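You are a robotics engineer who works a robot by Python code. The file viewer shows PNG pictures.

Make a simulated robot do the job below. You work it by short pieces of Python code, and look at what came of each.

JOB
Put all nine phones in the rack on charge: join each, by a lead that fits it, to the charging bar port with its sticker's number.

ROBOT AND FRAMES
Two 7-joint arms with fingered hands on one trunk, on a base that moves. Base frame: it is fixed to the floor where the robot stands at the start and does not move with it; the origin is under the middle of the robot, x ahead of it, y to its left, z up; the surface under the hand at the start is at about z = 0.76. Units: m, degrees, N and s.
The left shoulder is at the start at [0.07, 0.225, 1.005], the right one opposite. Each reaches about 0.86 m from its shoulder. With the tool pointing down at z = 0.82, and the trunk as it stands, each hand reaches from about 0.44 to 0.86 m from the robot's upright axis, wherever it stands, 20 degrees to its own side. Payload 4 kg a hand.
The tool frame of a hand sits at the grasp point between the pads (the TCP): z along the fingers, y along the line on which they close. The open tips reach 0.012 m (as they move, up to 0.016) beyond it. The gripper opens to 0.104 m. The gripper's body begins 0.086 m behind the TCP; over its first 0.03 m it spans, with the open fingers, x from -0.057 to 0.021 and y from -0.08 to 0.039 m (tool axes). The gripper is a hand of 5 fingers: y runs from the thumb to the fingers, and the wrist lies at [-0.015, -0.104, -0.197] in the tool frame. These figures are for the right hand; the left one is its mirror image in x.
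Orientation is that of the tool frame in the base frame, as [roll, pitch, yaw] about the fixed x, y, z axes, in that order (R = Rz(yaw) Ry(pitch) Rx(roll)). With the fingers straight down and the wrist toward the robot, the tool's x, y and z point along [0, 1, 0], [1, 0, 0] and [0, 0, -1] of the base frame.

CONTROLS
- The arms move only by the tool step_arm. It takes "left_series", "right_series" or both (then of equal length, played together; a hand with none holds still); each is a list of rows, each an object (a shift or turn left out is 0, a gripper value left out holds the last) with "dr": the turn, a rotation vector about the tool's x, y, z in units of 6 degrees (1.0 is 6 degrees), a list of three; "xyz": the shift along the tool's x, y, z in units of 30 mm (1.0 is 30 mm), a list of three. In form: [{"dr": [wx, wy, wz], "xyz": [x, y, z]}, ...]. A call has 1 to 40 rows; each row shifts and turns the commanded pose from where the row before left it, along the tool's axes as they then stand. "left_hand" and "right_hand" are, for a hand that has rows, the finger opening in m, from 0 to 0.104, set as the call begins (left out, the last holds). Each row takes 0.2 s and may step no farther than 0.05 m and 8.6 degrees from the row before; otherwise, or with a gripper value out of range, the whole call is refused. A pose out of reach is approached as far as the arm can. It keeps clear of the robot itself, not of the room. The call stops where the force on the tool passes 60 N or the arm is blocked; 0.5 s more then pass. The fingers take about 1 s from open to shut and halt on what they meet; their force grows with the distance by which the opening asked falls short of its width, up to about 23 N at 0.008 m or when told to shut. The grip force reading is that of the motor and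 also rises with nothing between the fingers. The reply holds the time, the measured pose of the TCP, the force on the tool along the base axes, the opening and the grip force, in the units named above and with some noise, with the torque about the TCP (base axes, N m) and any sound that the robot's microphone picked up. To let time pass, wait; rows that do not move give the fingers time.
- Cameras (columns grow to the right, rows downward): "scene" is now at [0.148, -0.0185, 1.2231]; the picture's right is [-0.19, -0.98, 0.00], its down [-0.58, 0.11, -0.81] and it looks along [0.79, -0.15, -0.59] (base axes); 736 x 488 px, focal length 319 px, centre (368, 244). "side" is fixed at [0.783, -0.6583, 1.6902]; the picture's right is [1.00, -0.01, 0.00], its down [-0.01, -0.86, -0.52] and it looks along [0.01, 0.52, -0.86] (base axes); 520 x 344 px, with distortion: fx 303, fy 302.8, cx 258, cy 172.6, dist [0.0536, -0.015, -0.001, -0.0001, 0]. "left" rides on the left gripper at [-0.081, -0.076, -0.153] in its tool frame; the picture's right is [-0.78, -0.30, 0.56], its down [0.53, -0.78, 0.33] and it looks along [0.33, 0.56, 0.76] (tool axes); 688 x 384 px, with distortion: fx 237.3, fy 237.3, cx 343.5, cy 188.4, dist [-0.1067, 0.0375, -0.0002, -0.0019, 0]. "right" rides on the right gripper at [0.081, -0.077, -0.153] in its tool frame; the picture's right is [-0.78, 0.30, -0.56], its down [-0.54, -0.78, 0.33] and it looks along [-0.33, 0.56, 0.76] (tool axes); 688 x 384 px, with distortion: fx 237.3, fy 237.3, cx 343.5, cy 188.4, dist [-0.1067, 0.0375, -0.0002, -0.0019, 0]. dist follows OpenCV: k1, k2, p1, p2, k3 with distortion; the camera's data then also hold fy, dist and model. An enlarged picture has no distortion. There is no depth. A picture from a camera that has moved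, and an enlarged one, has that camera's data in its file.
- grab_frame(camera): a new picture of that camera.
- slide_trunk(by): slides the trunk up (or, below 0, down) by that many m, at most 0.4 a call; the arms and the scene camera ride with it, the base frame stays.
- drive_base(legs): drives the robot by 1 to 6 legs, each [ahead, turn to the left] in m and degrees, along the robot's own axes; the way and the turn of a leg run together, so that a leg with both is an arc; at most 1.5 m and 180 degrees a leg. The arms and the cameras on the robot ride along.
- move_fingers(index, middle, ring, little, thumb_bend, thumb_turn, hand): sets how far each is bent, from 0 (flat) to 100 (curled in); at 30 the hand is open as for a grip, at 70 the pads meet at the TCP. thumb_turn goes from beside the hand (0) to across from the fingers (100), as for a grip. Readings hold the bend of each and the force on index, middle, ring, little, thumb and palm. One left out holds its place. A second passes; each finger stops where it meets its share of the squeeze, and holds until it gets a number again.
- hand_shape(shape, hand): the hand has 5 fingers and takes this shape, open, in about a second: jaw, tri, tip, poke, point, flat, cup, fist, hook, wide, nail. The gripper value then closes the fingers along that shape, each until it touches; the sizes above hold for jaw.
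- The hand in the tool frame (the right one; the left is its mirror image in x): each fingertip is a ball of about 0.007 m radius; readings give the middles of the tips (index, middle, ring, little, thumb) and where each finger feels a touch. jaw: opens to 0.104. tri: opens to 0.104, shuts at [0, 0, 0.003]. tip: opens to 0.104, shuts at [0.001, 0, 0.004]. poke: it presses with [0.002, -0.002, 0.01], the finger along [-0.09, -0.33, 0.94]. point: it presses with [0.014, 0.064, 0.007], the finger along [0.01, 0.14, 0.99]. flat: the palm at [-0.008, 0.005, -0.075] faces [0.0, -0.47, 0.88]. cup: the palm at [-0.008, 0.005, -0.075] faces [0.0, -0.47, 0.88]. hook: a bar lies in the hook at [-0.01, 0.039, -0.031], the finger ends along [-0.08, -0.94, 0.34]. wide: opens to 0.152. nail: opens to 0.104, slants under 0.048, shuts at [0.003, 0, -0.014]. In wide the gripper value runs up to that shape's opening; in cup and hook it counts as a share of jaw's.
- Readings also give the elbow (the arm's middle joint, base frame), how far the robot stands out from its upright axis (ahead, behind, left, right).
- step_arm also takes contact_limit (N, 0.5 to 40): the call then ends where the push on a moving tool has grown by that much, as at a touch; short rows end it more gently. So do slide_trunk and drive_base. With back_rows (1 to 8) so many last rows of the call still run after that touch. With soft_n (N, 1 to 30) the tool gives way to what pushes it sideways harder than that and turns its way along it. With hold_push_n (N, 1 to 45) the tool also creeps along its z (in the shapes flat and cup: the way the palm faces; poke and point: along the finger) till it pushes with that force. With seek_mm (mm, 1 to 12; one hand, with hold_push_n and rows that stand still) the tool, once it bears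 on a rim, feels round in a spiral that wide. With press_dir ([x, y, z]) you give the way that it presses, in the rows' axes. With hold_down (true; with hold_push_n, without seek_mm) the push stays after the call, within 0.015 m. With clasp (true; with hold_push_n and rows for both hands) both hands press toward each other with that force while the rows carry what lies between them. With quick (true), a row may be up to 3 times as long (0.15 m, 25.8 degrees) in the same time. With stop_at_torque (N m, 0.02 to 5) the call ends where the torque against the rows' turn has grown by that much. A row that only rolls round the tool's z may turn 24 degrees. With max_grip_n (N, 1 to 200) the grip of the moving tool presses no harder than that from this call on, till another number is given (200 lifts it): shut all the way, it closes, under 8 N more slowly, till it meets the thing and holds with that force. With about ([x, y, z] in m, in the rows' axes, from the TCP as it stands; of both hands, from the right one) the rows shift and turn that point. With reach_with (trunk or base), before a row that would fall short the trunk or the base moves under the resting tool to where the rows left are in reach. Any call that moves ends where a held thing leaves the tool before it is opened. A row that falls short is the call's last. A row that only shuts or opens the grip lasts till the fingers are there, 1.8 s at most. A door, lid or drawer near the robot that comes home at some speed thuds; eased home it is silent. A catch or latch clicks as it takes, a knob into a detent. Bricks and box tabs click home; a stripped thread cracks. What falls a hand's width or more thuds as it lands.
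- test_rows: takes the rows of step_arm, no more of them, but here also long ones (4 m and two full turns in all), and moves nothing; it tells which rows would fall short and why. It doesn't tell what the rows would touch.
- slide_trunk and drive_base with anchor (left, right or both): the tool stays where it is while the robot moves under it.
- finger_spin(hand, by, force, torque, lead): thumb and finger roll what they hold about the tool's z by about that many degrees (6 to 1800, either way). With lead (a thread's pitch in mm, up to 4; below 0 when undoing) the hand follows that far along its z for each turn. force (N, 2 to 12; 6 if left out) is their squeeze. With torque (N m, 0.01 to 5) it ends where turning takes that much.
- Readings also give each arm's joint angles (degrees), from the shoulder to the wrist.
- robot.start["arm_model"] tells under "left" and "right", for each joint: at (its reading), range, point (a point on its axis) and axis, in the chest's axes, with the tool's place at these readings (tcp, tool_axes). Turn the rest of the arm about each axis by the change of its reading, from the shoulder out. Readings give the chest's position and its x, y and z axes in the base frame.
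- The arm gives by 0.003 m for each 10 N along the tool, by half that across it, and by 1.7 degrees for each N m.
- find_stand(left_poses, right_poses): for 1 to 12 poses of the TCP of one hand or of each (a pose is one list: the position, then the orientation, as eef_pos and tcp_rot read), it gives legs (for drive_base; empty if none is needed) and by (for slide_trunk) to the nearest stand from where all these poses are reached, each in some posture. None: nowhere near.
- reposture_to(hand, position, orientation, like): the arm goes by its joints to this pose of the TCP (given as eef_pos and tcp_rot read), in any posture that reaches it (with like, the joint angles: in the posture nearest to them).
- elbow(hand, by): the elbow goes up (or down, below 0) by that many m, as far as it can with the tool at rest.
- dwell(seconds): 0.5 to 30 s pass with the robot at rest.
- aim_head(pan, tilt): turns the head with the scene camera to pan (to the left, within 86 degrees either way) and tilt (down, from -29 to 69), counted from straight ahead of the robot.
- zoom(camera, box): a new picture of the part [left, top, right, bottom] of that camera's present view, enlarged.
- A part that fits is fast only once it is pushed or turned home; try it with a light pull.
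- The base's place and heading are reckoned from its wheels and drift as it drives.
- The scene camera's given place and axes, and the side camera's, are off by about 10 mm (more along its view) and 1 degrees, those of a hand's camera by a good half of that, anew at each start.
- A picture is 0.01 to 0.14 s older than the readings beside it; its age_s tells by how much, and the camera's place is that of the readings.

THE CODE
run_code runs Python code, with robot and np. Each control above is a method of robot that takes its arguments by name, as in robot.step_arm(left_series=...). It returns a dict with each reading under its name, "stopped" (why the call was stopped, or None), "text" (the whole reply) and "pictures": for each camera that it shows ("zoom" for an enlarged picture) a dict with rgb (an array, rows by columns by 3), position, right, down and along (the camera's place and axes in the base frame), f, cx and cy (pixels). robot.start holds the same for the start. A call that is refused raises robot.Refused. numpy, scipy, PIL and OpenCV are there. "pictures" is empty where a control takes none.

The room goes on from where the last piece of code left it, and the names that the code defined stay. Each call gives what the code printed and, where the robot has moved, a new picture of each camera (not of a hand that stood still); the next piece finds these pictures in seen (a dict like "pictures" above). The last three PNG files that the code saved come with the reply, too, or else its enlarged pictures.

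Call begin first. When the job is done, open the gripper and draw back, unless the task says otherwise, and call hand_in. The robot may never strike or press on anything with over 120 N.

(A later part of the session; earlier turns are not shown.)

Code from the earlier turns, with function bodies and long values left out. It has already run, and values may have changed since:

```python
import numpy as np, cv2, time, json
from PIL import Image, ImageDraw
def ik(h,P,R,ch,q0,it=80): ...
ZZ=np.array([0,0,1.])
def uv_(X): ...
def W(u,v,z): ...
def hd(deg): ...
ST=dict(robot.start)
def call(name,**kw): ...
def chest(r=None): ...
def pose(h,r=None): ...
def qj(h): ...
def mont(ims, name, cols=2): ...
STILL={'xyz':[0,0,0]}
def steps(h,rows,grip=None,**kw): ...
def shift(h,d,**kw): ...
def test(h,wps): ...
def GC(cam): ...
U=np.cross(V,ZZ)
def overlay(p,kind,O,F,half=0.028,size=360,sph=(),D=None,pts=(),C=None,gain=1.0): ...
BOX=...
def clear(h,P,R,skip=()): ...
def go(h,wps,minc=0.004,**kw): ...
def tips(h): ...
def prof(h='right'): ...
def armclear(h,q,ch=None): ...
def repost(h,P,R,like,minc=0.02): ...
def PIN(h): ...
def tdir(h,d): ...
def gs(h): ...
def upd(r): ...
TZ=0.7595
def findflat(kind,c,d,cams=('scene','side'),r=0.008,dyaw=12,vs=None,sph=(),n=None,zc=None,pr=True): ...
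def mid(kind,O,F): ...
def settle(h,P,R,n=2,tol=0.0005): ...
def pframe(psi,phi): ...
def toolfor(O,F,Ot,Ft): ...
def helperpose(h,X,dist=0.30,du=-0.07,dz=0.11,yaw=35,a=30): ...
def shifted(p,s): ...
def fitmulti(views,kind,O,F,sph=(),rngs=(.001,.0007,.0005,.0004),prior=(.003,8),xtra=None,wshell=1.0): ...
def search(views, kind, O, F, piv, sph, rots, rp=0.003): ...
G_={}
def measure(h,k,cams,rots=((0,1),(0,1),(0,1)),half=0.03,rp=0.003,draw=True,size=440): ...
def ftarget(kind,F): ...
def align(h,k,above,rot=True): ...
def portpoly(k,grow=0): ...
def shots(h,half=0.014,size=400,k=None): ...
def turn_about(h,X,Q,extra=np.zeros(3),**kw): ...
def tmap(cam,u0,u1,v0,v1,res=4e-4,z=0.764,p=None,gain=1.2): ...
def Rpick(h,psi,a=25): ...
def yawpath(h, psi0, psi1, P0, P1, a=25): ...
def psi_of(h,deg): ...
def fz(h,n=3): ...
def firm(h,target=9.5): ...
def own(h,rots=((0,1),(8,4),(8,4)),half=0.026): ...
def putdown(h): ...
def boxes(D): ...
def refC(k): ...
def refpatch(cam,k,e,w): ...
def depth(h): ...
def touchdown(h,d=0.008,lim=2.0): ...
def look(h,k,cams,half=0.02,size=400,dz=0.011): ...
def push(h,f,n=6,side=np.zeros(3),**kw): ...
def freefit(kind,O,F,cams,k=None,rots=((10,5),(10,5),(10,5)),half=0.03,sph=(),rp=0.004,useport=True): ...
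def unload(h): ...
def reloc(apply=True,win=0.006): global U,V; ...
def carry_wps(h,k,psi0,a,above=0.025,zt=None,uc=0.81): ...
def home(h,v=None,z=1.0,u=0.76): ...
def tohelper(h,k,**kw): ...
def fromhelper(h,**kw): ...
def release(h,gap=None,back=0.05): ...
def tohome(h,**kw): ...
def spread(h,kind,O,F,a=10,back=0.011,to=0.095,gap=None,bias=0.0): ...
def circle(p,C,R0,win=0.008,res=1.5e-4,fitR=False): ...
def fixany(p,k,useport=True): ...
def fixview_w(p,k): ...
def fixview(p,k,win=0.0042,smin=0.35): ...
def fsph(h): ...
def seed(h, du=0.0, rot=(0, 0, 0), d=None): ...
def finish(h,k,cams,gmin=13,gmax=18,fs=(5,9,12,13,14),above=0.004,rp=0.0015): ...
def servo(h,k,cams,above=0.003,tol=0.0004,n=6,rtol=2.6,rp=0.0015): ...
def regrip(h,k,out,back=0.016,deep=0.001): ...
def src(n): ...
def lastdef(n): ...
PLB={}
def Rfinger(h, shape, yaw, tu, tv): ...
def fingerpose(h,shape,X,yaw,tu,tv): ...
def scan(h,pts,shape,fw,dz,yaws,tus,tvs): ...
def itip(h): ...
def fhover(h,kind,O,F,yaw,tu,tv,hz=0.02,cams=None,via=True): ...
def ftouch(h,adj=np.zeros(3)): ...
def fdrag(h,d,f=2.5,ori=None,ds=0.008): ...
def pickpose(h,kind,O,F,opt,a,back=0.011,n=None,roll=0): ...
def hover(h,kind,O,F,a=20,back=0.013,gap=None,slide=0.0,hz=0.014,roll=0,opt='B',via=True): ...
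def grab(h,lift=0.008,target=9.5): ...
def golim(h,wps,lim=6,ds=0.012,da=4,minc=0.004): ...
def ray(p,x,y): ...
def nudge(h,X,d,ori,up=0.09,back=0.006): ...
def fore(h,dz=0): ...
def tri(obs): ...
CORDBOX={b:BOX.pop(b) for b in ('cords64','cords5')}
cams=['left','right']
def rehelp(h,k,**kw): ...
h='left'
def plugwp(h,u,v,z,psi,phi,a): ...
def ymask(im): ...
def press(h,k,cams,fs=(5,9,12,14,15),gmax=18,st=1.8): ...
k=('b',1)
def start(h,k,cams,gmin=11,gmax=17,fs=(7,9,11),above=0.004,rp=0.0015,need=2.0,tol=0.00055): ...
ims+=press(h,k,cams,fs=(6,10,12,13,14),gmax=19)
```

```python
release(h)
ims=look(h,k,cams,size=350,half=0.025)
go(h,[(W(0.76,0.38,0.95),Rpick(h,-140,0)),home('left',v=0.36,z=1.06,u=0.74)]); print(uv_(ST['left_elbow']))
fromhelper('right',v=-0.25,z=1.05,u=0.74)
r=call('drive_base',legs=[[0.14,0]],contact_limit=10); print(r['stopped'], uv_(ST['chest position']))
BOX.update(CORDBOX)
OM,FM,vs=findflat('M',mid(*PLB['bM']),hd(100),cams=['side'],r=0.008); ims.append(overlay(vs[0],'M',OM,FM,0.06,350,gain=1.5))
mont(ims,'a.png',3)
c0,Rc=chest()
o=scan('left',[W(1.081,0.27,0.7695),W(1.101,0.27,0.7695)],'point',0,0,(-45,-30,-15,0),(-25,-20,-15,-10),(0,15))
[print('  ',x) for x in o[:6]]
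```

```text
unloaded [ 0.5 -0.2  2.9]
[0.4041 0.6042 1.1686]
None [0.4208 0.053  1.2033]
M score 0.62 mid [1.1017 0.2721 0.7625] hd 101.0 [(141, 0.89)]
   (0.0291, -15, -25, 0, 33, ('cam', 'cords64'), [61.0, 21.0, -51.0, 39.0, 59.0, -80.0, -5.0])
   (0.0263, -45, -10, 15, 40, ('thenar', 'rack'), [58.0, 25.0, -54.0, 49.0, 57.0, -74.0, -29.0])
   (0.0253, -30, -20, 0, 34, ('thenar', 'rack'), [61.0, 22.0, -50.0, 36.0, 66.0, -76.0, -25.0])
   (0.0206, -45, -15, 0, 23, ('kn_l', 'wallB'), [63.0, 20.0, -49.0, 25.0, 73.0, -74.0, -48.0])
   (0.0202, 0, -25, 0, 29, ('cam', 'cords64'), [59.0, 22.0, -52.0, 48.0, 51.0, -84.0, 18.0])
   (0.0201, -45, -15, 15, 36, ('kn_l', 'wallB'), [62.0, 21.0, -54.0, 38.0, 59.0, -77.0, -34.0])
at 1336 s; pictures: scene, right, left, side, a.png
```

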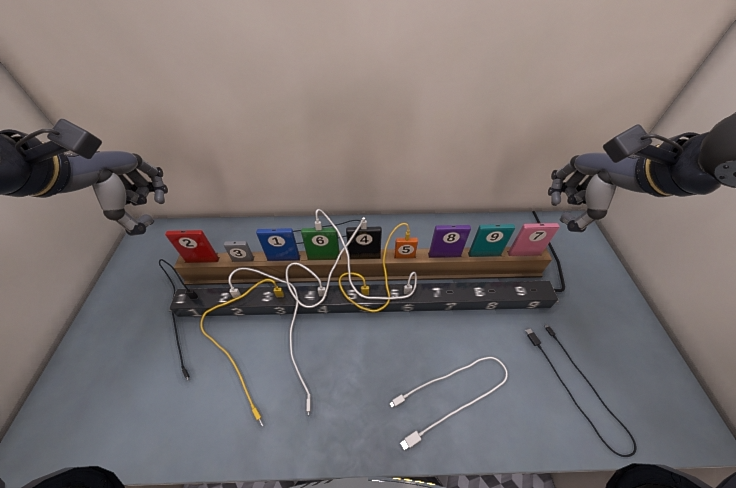

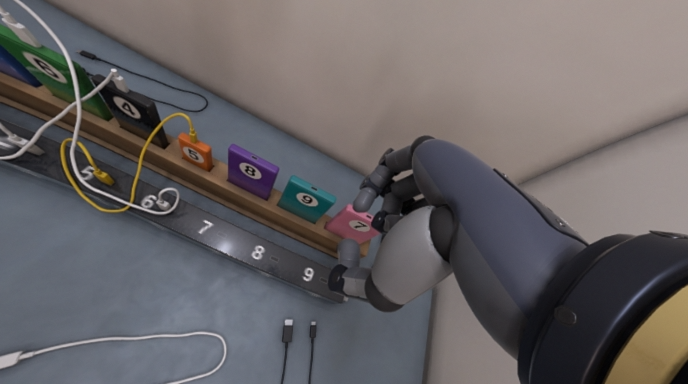

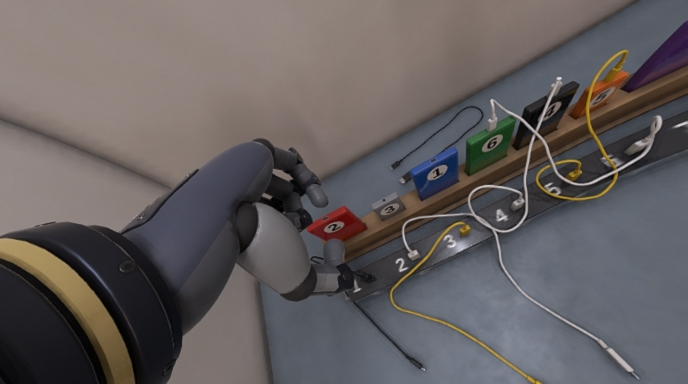

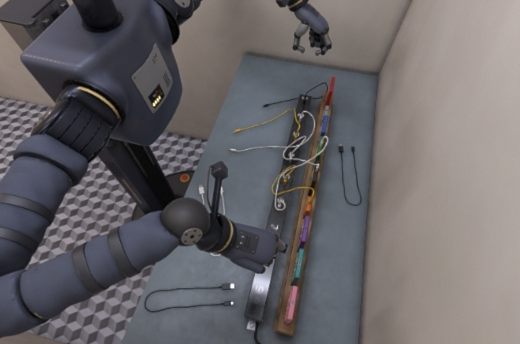

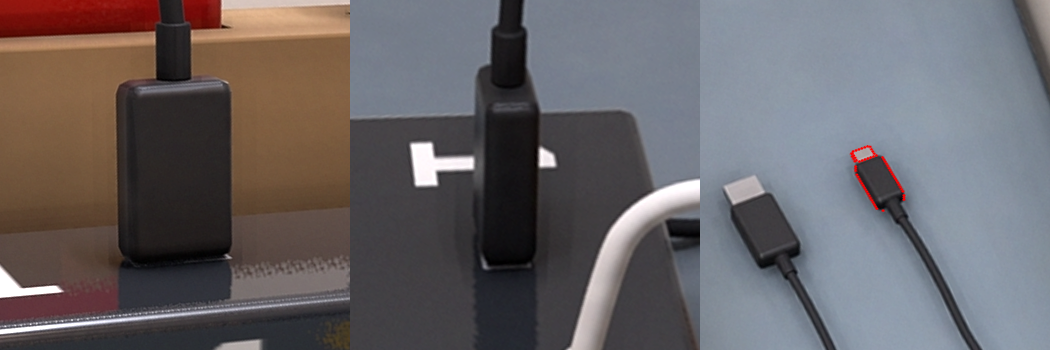

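```python
ori=(-30,-20,3)
call('hand_shape',shape='point',hand=h)
X=W(1.081,0.27,0.7695)
go(h,[fingerpose(h,'point',W(0.98,0.30,1.04),*ori),fingerpose(h,'point',X+ZZ*0.22+U*0.005,*ori)]); print(armclear(h,qj(h)),uv_(ST[h+'_elbow']))
go(h,[fingerpose(h,'point',X+ZZ*0.10+U*0.003,*ori)],ds=0.015); print(armclear(h,qj(h)),fore(h,-0.10),uv_(ST[h+'_elbow']))
OM,FM,vs=findflat('M',mid('M',OM,FM),FM[:,0],cams=[h],r=0.006); ims=[overlay(vs[0],'M',OM,FM,0.05,350,gain=1.5)]
m=mid('M',OM,FM)
if fore(h,-0.10)[0]>0.012:
    X=m-U*0.021; ims+=nudge(h,X,U*(1.1015-X@U),ori)
    OM,FM,vs=findflat('M',W(1.115,0.274,0),hd(94),cams=[h],r=0.01,dyaw=16); ims+=[overlay(vs[0],'M',OM,FM,0.05,350,gain=1.5)]
mont(ims,'a.png',3)
```

```text
((0.0443, 'kn_l', 'wallB'), array([1.0466, 0.3131, 1.0169])) [0.7762 0.4422 1.1537]
((0.0478, 'kn_l', 'wallB'), array([1.0432, 0.3115, 0.8962])) (0.0731, np.float64(1.0), 'wallB') [0.7618 0.4397 1.1038]
M score 0.62 mid [1.1002 0.2728 0.7625] hd 102.2 [(130, 0.55)]
armclear ((0.0306, 'thenar', 'ph3'), array([1.0386, 0.3176, 0.808 ])) elbow [0.7555 0.4261 1.0658]
down True [1.0802 0.2729 0.7688] [0.4, 0.0, 0.1, 0.0, 0.0, 0.0]
pushed None [1.0997 0.2744 0.7692]
M score 0.34 mid [1.1109 0.2752 0.7625] hd 105.3 [(146, 0.43)]
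at 1356 s; pictures: scene, left, side, a.png
```

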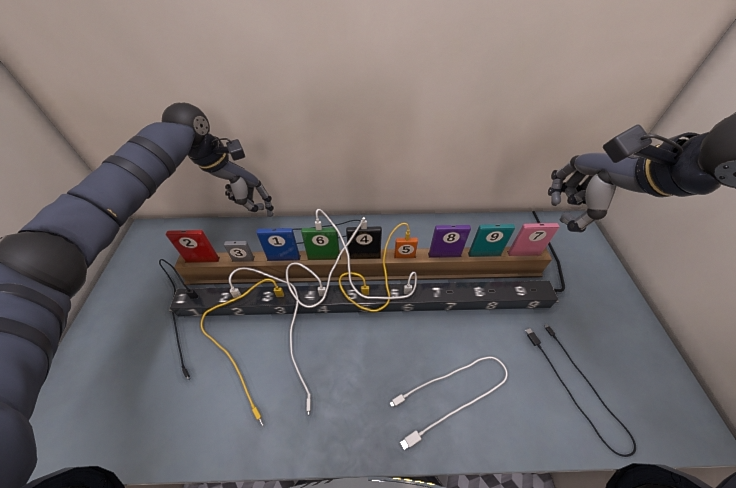

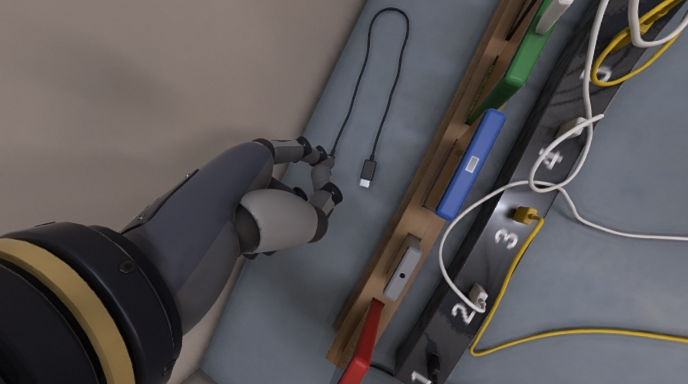

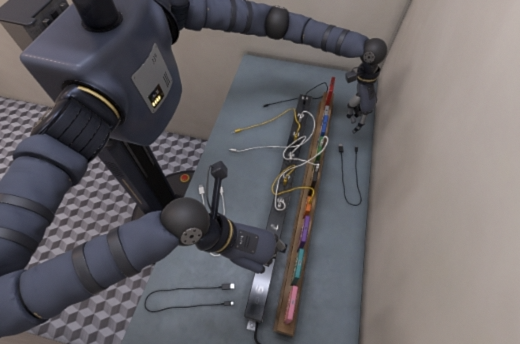

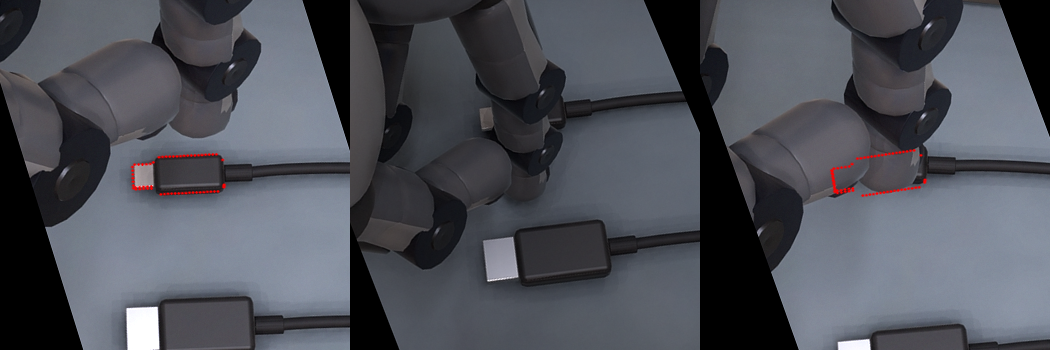

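```python
OM,FM,vs=findflat('M',W(1.114,0.274,0),hd(94),cams=['side'],r=0.01,dyaw=16); ims=[overlay(vs[0],'M',OM,FM,0.05,350,gain=1.5)]
for roll in (2,3,4):
    P,R=pickpose(h,'M',OM,FM,'A',0,0.010,roll=roll); q,e=ik(h,P,R,chest(),qj(h))
    BW=BOX.pop('wallB'); c1=armclear(h,q)[0]; BOX['wallB']=BW
    print(roll,c1,clear(h,P,R),round(e,4),np.round(q))
P,R=pickpose(h,'M',OM,FM,'A',0,0.010,roll=2.5)
go(h,[(pose(h)[0]+ZZ*0.10-U*0.01,pose(h)[1]),(P+ZZ*0.22-U*0.05,R)],ds=0.02)
call('hand_shape',shape='nail',hand=h); steps(h,[STILL]*4,grip=0.018)
RA=lambda psi,a: Rpick('right',psi,a)
for a2 in (40,25):
  for vr in (-0.14,-0.08):
    lift=[(W(1.095,0.25,0.93),RA(92,20)),(W(1.09,0.25,1.05),RA(85,35)),(W(1.08,0.25,1.30),RA(70,50)),(W(1.06,0.25,1.46),RA(70,50)),(W(0.82,0.22,1.46),RA(70,a2)),(W(0.78,0.12,1.28),RA(70,a2)),(W(0.77,vr,1.0),RA(75,15)),(W(0.80,0.08,0.78),RA(90,0))]
    print(a2,vr,test(h,[(P,R)]+lift)[:260])
mont(ims,'a.png',1)
```

```text
M score 0.63 mid [1.1138 0.2739 0.7625] hd 93.9 [(140, 0.91)]
2 (0.0127, 'loop', 'cords64') (0.0127, 'pip_i', 'wallB') 0.0001 [ 52.  28. -61.  61.  35. -53.  41.]
3 (0.016, 'loop', 'cords64') (0.0121, 'pip_i', 'wallB') 0.0001 [ 53.  28. -61.  60.  36. -54.  40.]
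4 (0.0194, 'loop', 'cords64') (0.0115, 'pip_i', 'wallB') 0.0001 [ 54.  27. -61.  59.  38. -54.  39.]
40 -0.14 left hand would fall short: row 22 (row 22: the arm would meet the robot's body; short by 0.01 m and 1.0 degrees; another posture of the arm reaches the last pose; with reach_with the robot looks for a place from which the rows are in reach)
left fingertips at
40 -0.08 every row is in reach
left fingertips at the last pose, as now bent (base frame): [[0.81, -0.123, 0.793], [0.794, -0.107, 0.826], [0.795, -0.091, 0.834], [0.797, -0.08, 0.841], [0.779, -0.114, 0.794]]
25 -0.14 left hand would fall short: row 22 (row 22: the arm would meet the robot's body; short by 0.009 m and 0.0 degrees; another posture of the arm reaches the last pose; with reach_with the robot looks for a place from which the rows are in reach)
left fingertips a
25 -0.08 every row is in reach
left fingertips at the last pose, as now bent (base frame): [[0.81, -0.123, 0.794], [0.794, -0.107, 0.827], [0.795, -0.091, 0.835], [0.796, -0.08, 0.842], [0.779, -0.114, 0.794]]
at 1363 s; pictures: scene, left, side, a.png
```

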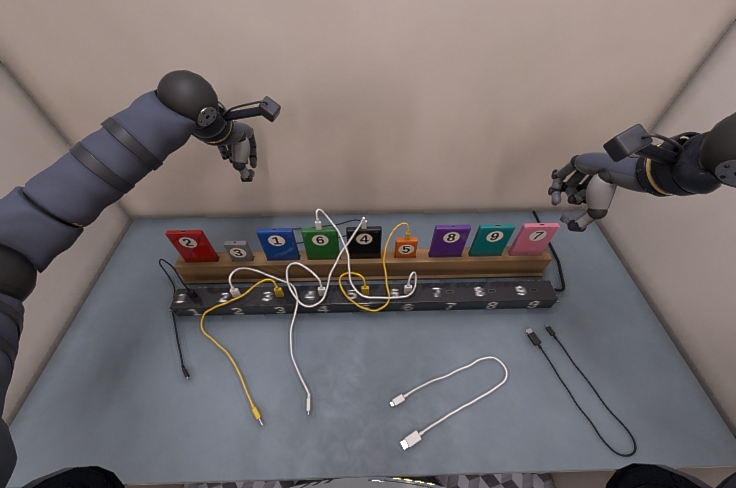

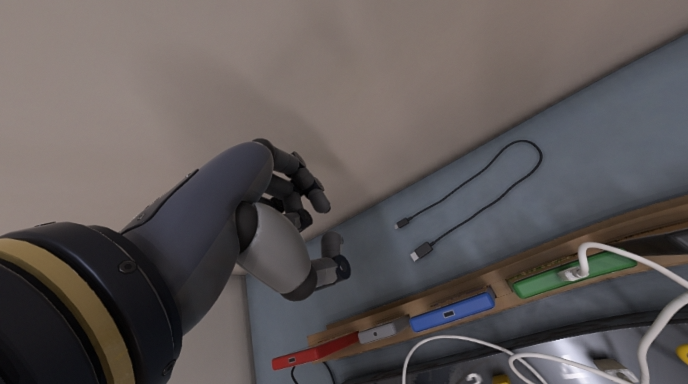

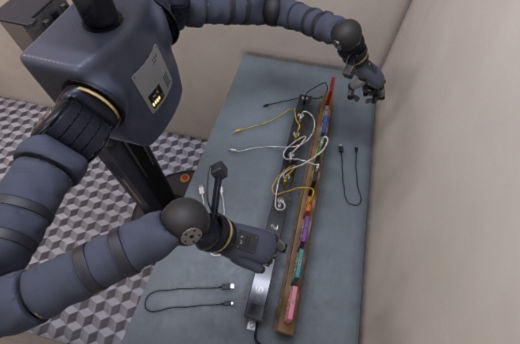

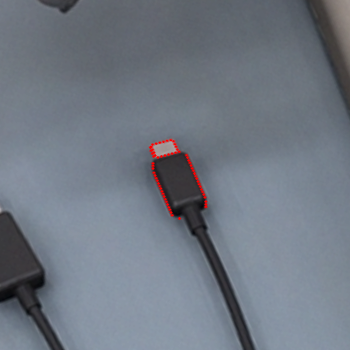

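```python
go(h,[(P+ZZ*0.14-U*0.004,R),(P+ZZ*0.07-U*0.002,R)],ds=0.015); print(armclear(h,qj(h)),fore(h,-0.07),uv_(ST[h+'_elbow']))
r=call('elbow',hand=h,by=0.03); print(fore(h,-0.07),uv_(ST[h+'_elbow']))
golim(h,[(P+ZZ*0.014,R)],lim=3,ds=0.004)
OM,FM,vs=findflat('M',mid('M',OM,FM),FM[:,0],cams=[h],r=0.004,dyaw=8,sph=fsph(h))
G_[h]=dict(kind='M',Ow=OM,Fw=FM,a=0,back=0.0105,slide=0,roll=2,opt='A')
ims=[overlay(vs[0],'M',OM,FM,0.035,400,pts=tips(h)[[0,4]],gain=1.5)]; print(fore(h,-0.016))
mont(ims,'a.png',3)
```

```text
((0.0143, 'pip_i', 'wallB'), array([1.112 , 0.2747, 0.84  ])) (0.0254, np.float64(0.96), 'ph1') [0.7455 0.4351 1.0576]
(0.0257, np.float64(0.98), 'ph1') [0.7528 0.4462 1.0826]
armclear ((0.0126, 'pip_i', 'wallB'), array([1.1137, 0.2747, 0.7847])) elbow [0.7505 0.4262 1.0587]
M score 0.38 mid [1.1121 0.2745 0.7625] hd 94.2 [(111, 0.71)]
(0.025, np.float64(0.96), 'ph1')
at 1370 s; pictures: scene, left, side, a.png
```

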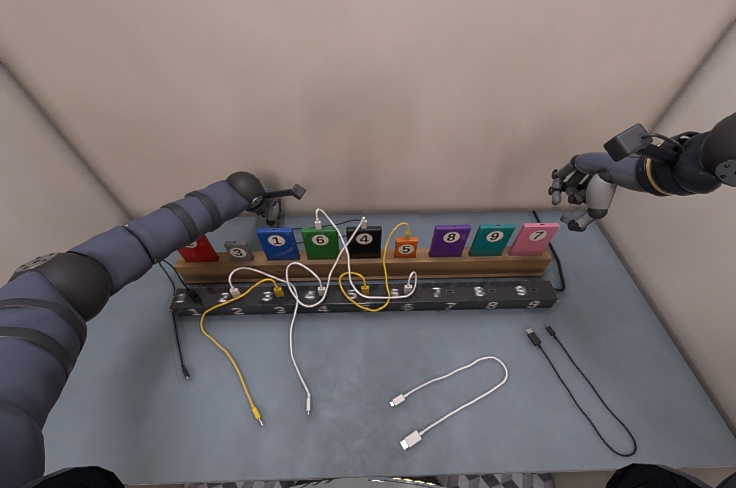

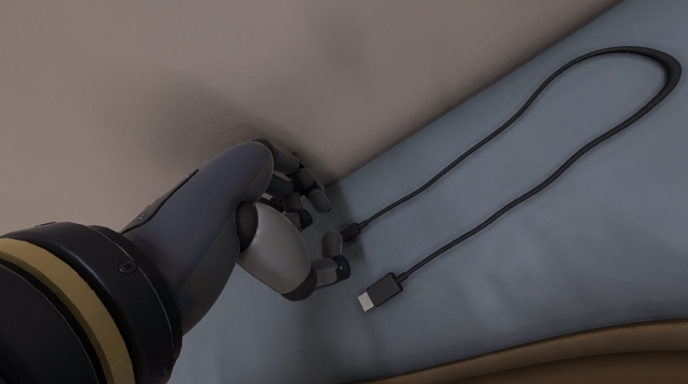

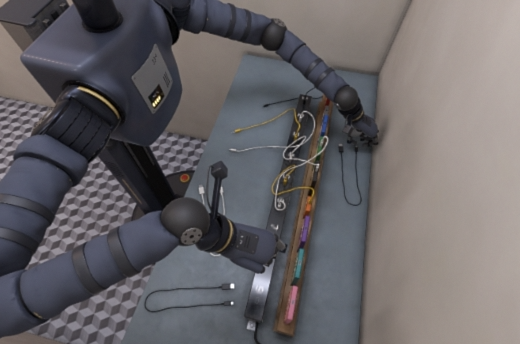

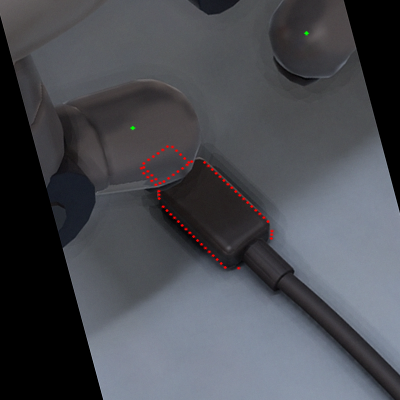

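```python
ims=grab(h,target=6.5)
if len(ims)>1:
    shift(h,ZZ*0.03,ds=0.008); call('dwell',seconds=3); gs(h); ims+=own(h)
mont([np.clip(i*1.3,0,255).astype(np.uint8) for i in ims],'a.png',3)
```

```text
touch True tip z [0.7671 0.769 ] [1.4, 0.0, 0.0, 0.0, 0.0, 0.0] F [-0.6, 0.7, 0.9]
gap 0.008 motor 5.2 ff [5.4, 0.0, 0.0, 0.0, 3.7] tips [-0.0045, 0.0102, -0.0145] [-0.0026, -0.0127, -0.0161] touch ([-0.0021, 0.0057, -0.0084], [-0.002, -0.0068, -0.0117]) F [-0.1, 0.5, 2.4] z 0.7537
gap 0.0074 motor 4.4 ff [3.1, 0.0, 0.1, 0.0, 3.1] tips [-0.0036, 0.0089, -0.0143] [-0.0026, -0.0127, -0.0161] touch ([-0.0007, 0.004, -0.0105], [-0.0021, -0.007, -0.0117]) F [-0.7, -0.5, -0.5] z 0.7607
max_grip 7.4 gap 0.0067 motor 7.6 ff [5.6, 0.0, 0.0, 0.0, 5.6] tips [-0.0036, 0.0089, -0.0143] [-0.0017, -0.0124, -0.0142] touch ([0.0001, 0.0039, -0.0093], [-0.0009, -0.0072, -0.011]) F [0.2, 0.2, -0.7] z 0.7607
own [(54, 0.48)] pinch [-11.4  -2.7   9.7] tilt a -1.4 skew -1.8 roll 3.6
gap 0.0067 motor 7.1 ff [5.5, 0.0, 0.1, 0.0, 5.6] tips [-0.0036, 0.0089, -0.0143] [-0.0017, -0.0124, -0.0142] touch ([-0.0004, 0.0041, -0.009], [-0.0008, -0.0072, -0.0106]) F [-0.4, 0.4, 0.1] z 0.7904
own [(33, 1.0)] pinch [-13.2  -2.    6.4] tilt a -2.3 skew 1.9 roll 0.9
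at 1383 s; pictures: scene, left, side, a.png
```

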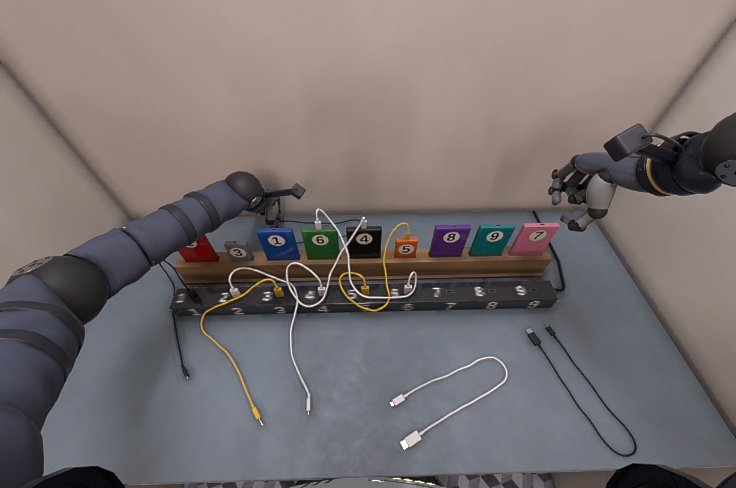

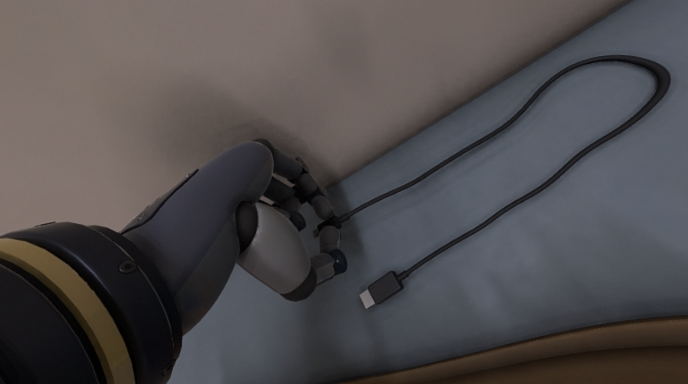

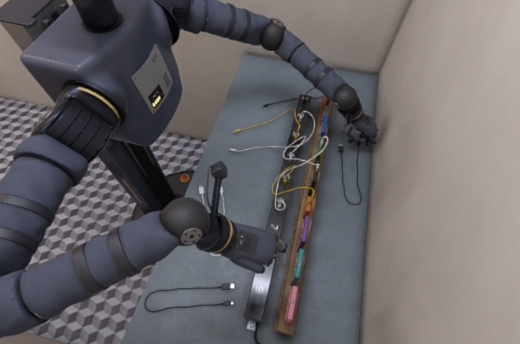

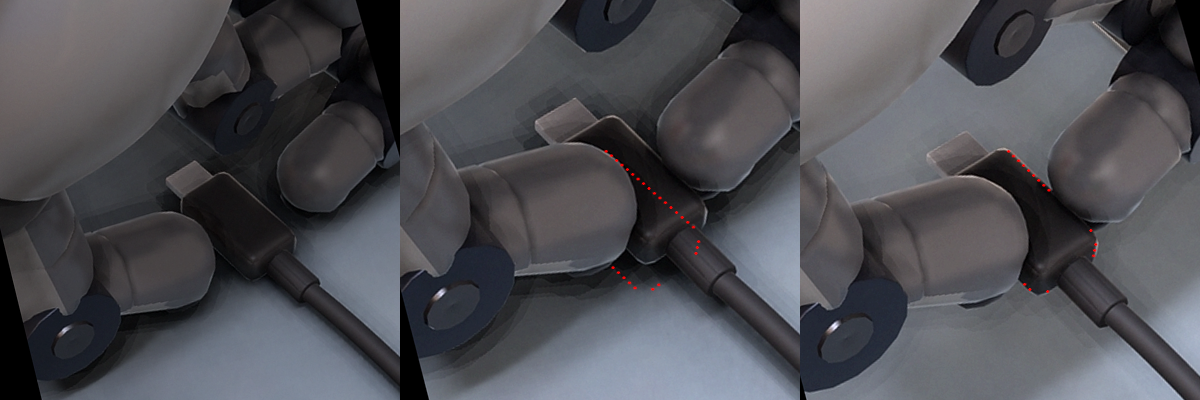

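```python
go('right',[home('right',v=-0.40,z=1.08,u=0.92)])
go(h,[(W(1.105,0.265,0.87),RA(93,5)),(W(1.095,0.25,0.95),RA(92,20)),(W(1.09,0.25,1.05),RA(85,35))],ds=0.015,da=4); gs(h)
go(h,[(W(1.08,0.25,1.31),RA(70,50))],ds=0.018,da=4); gs(h); ims=own(h)
mont(ims,'a.png',2)
```

```text
gap 0.0065 motor 8.1 ff [6.4, 0.0, 0.1, 0.1, 6.5] tips [-0.0036, 0.0089, -0.0143] [-0.0017, -0.0124, -0.0142] touch ([0.0003, 0.0034, -0.0091], [-0.0004, -0.0077, -0.0096]) F [-0.4, 0.7, 1.2] z 1.0494
gap 0.0065 motor 7.2 ff [6.5, 0.0, 0.1, 0.1, 6.5] tips [-0.0036, 0.0089, -0.0143] [-0.0017, -0.0124, -0.0142] touch ([-0.0005, 0.0018, -0.0095], [-0.0005, -0.0076, -0.0102]) F [0.1, 0.0, 0.0] z 1.3087
own [(32, 0.81)] pinch [-12.5  -1.3   4. ] tilt a -5.9 skew -3.5 roll -0.8
at 1394 s; pictures: scene, right, left, side, a.png
```

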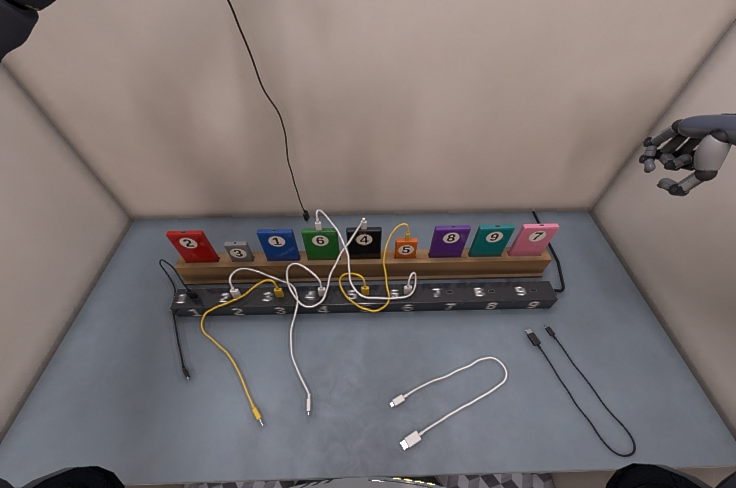

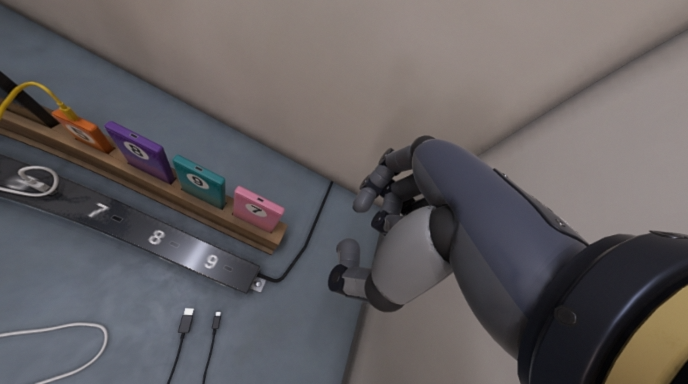

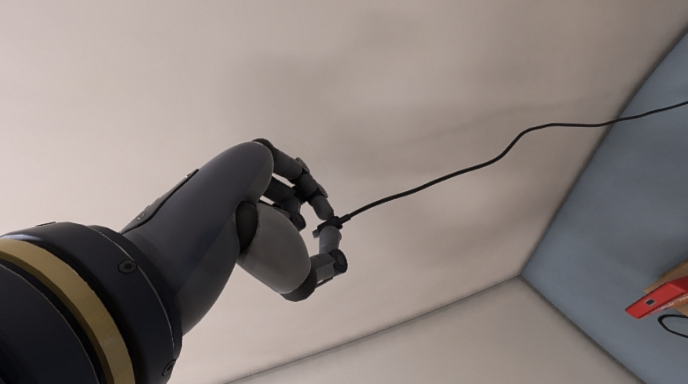

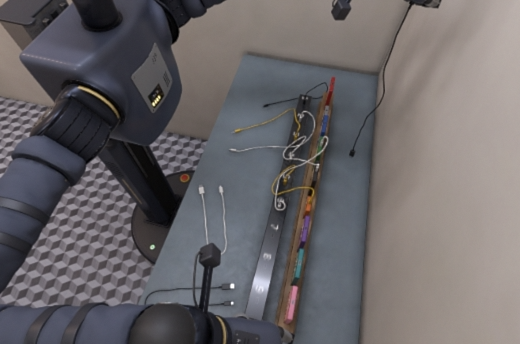

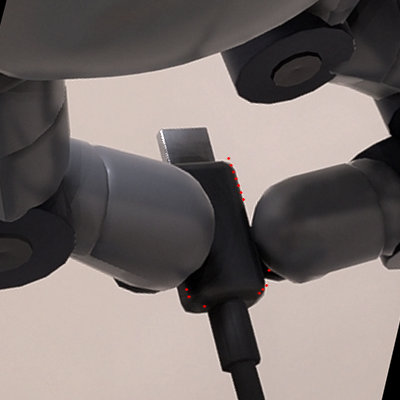

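```python
X=tri([(GC('scene'),(306,221)),(GC('side'),(351,157))]); print(uv_(X),uv_(pose(h)[0])); Lh=pose(h)[0][2]-X[2]; dv=uv_(X-pose(h)[0]); print(dv)
zt=min(1.5,1.0+Lh)
go(h,[(W(1.06,0.30,zt),RA(70,50))],ds=0.015,da=4); gs(h)
go(h,[(W(0.80,0.28,zt),RA(70,40))],ds=0.01,da=3); gs(h)
go(h,[(W(0.775,0.16,TZ+Lh+0.10),RA(70,35)),(W(0.77,0.15,TZ+Lh+0.035),RA(70,35))],ds=0.01,da=3); steps(h,[STILL]*6); gs(h)
mont(own(h),'a.png',1)
```

```text
[1.0882 0.1929 0.8228] [1.0817 0.2516 1.3087]
[ 0.0065 -0.0587 -0.4859]
gap 0.0064 motor 7.2 ff [6.4, 0.1, 0.0, 0.0, 6.5] tips [-0.0036, 0.0089, -0.0143] [-0.0017, -0.0124, -0.0142] touch ([0.0006, 0.0024, -0.0093], [-0.0007, -0.0071, -0.0097]) F [0.1, -0.3, -0.9] z 1.4864
gap 0.0064 motor 7.8 ff [6.3, 0.1, 0.0, 0.0, 6.4] tips [-0.0036, 0.0089, -0.0143] [-0.0017, -0.0124, -0.0142] touch ([-0.0005, 0.0028, -0.0092], [0.0003, -0.0076, -0.01]) F [0.1, 0.5, 0.3] z 1.4856
gap 0.0064 motor 7.6 ff [6.3, 0.0, 0.0, 0.0, 6.5] tips [-0.0036, 0.0089, -0.0143] [-0.0017, -0.0124, -0.0142] touch ([0.0001, 0.0029, -0.0088], [0.0003, -0.0078, -0.0092]) F [-0.1, -0.1, 0.0] z 1.282
own [(37, 0.92)] pinch [-12.9  -2.1   6.8] tilt a -1.7 skew 6.3 roll 1.1
at 1414 s; pictures: scene, left, side, a.png
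```

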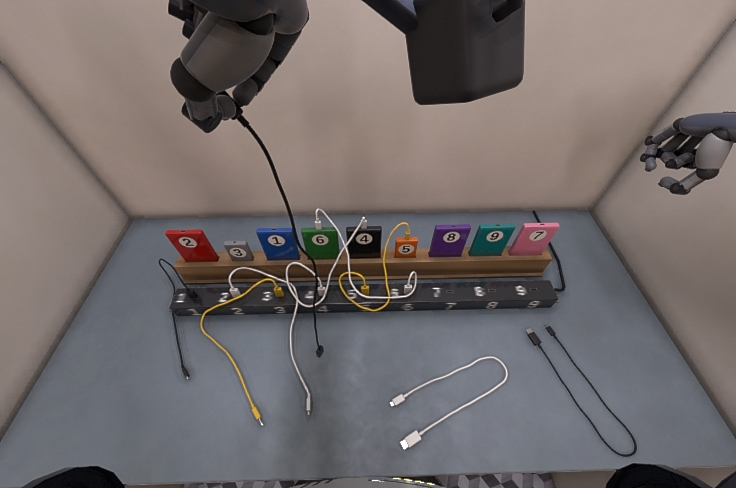

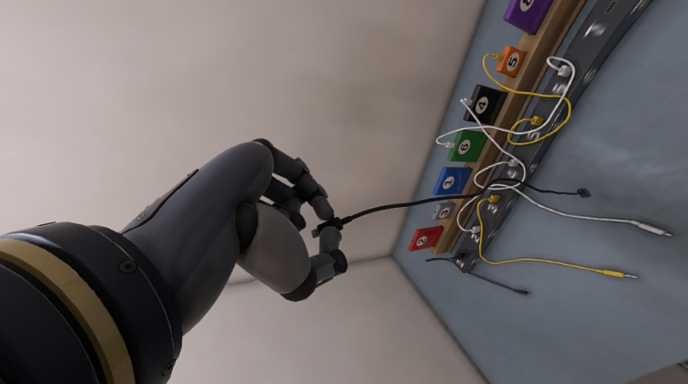

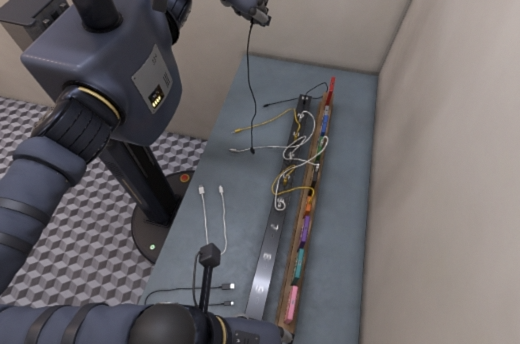

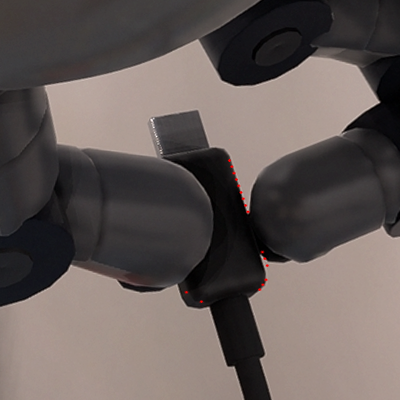

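```python
go(h,[(W(0.775,0.10,1.245),RA(75,33)),(W(0.775,0.02,1.19),RA(78,28)),(W(0.78,-0.08,1.06),RA(78,18))],ds=0.01,da=3); gs(h)
mont([tmap('side',0.6,0.9,-0.35,0.35,res=7e-4)],'a.png',1)
```

```text
gap 0.0062 motor 7.0 ff [5.6, 0.0, 0.0, 0.0, 5.7] tips [-0.0036, 0.0089, -0.0143] [-0.0025, -0.0132, -0.0151] touch ([0.0009, 0.0032, -0.0077], [0.001, -0.0076, -0.0082]) F [0.0, 0.0, -0.3] z 1.0603
at 1425 s; pictures: scene, left, side, a.png
```

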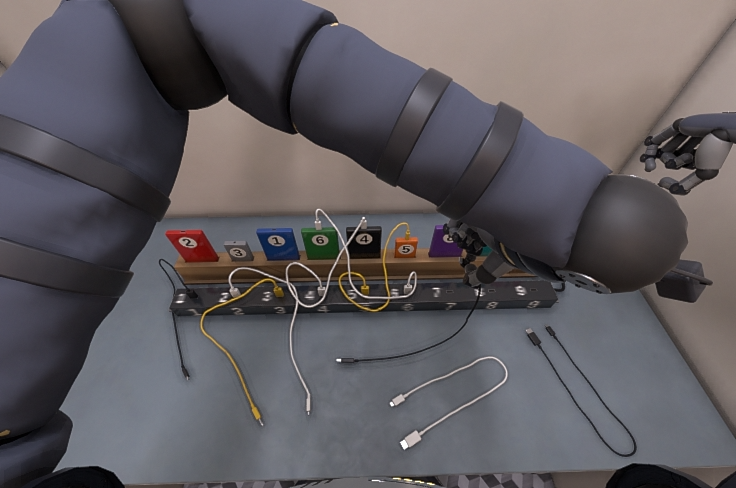

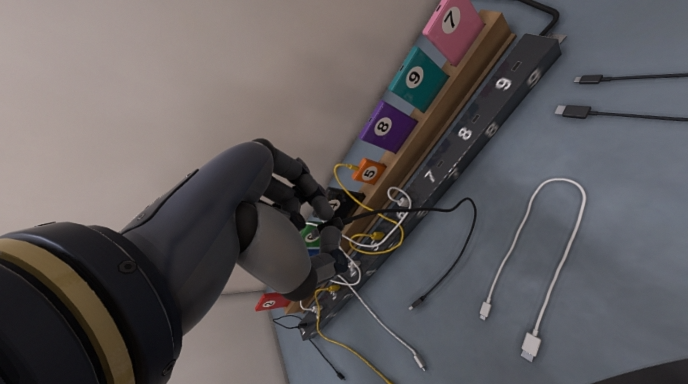

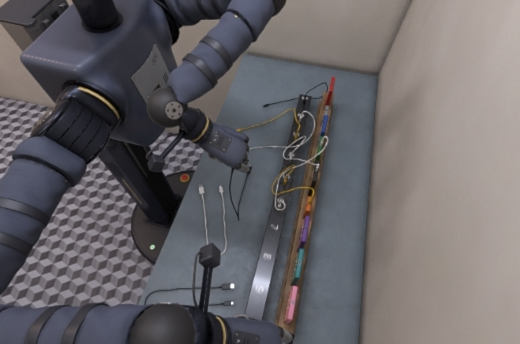

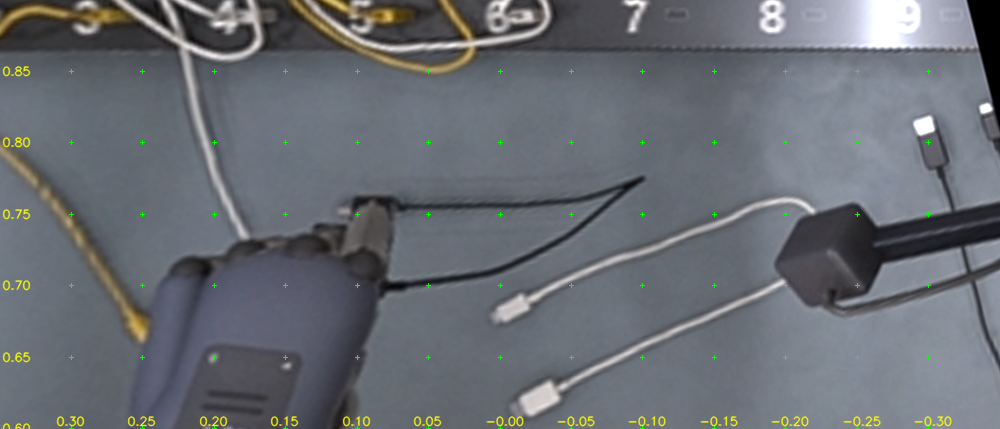

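```python
go(h,[(W(0.80,-0.08,0.96),RA(82,15)),(W(0.808,-0.04,0.86),RA(86,8)),(W(0.808,0.02,0.785),RA(88,2)),(W(0.808,0.025,0.766),RA(88,0))],ds=0.01,da=3); gs(h)
ims=putdown(h); shift(h,ZZ*0.03); shift(h,ZZ*0.08-U*0.03)
go(h,[(W(0.82,0.25,1.0),Rpick(h,-90,5)),home('left',v=0.36,z=1.06,u=0.88)])
mont([tmap('scene',0.6,0.9,-0.45,0.5,res=7e-4)],'a.png',1)
```

```text
gap 0.0052 motor 7.2 ff [5.5, 0.1, 0.1, 0.0, 5.4] tips [-0.0046, 0.009, -0.0135] [-0.0018, -0.013, -0.0149] touch ([-0.0002, 0.0042, -0.0084], [0.0013, -0.0064, -0.0082]) F [0.3, 0.9, 0.7] z 0.7667
M score 0.33 mid [0.8093 0.0248 0.7625] hd 99.1 [(87, 0.74)]
NOT MOVED (0.0482, 'pip_i', 'cords64') left hand would fall short: row 2, 3, 4, 5 (row 2: joint 4 at its end (1 is at the shoulder); short by 0.033 m and 1.0 degrees; another posture of the arm reaches the last pose; with reach_with the robot looks for a place from which the rows are in reach)
left fingertips at the last pose, as now bent (base frame): [[0.959, 0.129, 1.074], [0.942, 0.151, 1.104], [0.943, 0.169, 1.11], [0.945, 0.181, 1.114], [0.923, 0.138, 1.075]]
Traceback (most recent call last):
  File "code175", line 4, in <module>
    go(h,[(W(0.82,0.25,1.0),Rpick(h,-90,5)),home('left',v=0.36,z=1.06,u=0.88)])
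    ~~^^^^^^^^^^^^^^^^^^^^^^^^^^^^^^^^^^^^^^^^^^^^^^^^^^^^^^^^^^^^^^^^^^^^^^^^^
RuntimeError: path
at 1440 s; pictures: scene, left, side, 2823_zoom.png
```

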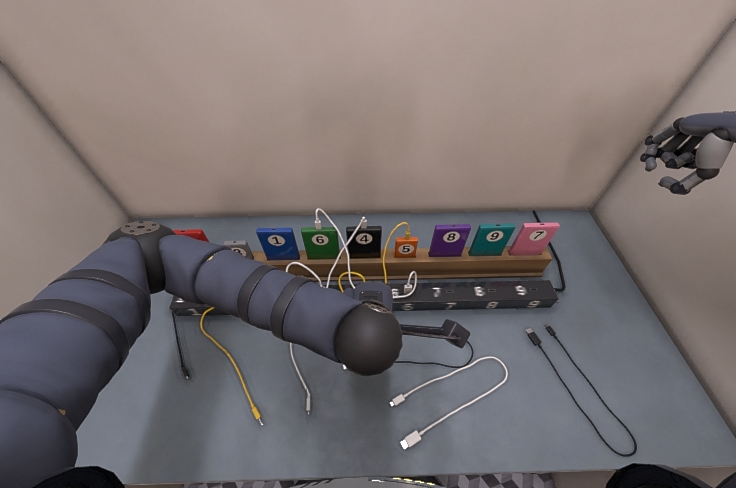

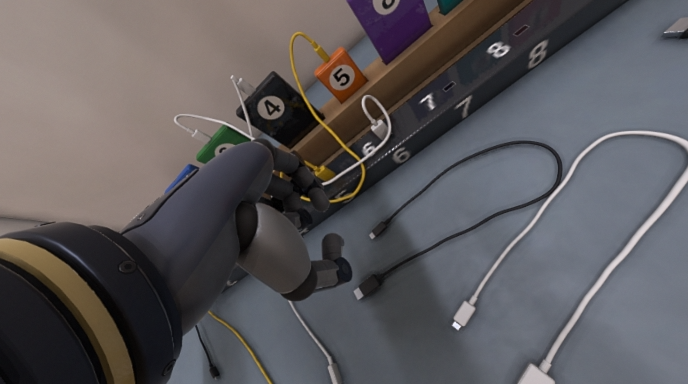

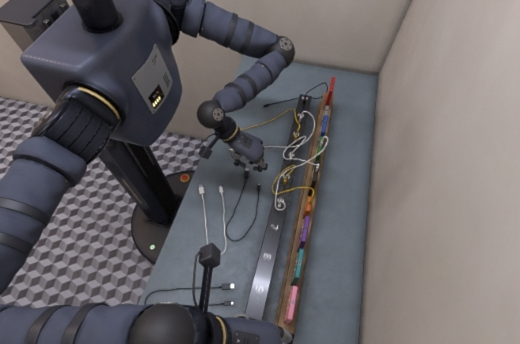

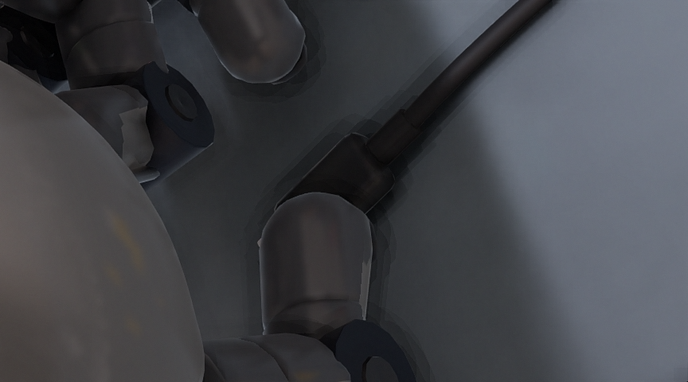

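```python
r=call('drive_base',legs=[[-0.14,0]]); print(r['stopped'], uv_(ST['chest position']))
for b in CORDBOX: BOX.pop(b,None)
go('left',[(W(0.74,0.2,0.97),Rpick('left',-90,5)),home('left',v=0.40,z=1.03)]); go('right',[home('right',v=-0.28,z=1.03)])
reloc(apply=True)
Image.fromarray(tmap('scene',0.58,1.0,0.0,0.6,res=5e-4)).save('a.png'); Image.fromarray(tmap('scene',0.58,1.0,-0.5,0.15,res=5e-4)).save('b.png')
print(uv_(ST['left_elbow']),uv_(ST['right_elbow']))
```

```text
None [0.2781 0.0538 1.2012]
reloc n 11 shift mm [ 0.26 -0.37  0.  ] deg -0.011 rms mm 0.08
[0.3887 0.6052 1.199 ] [ 0.3959 -0.499   1.2217]
at 1447 s; pictures: scene, right, left, side, a.png, b.png
```

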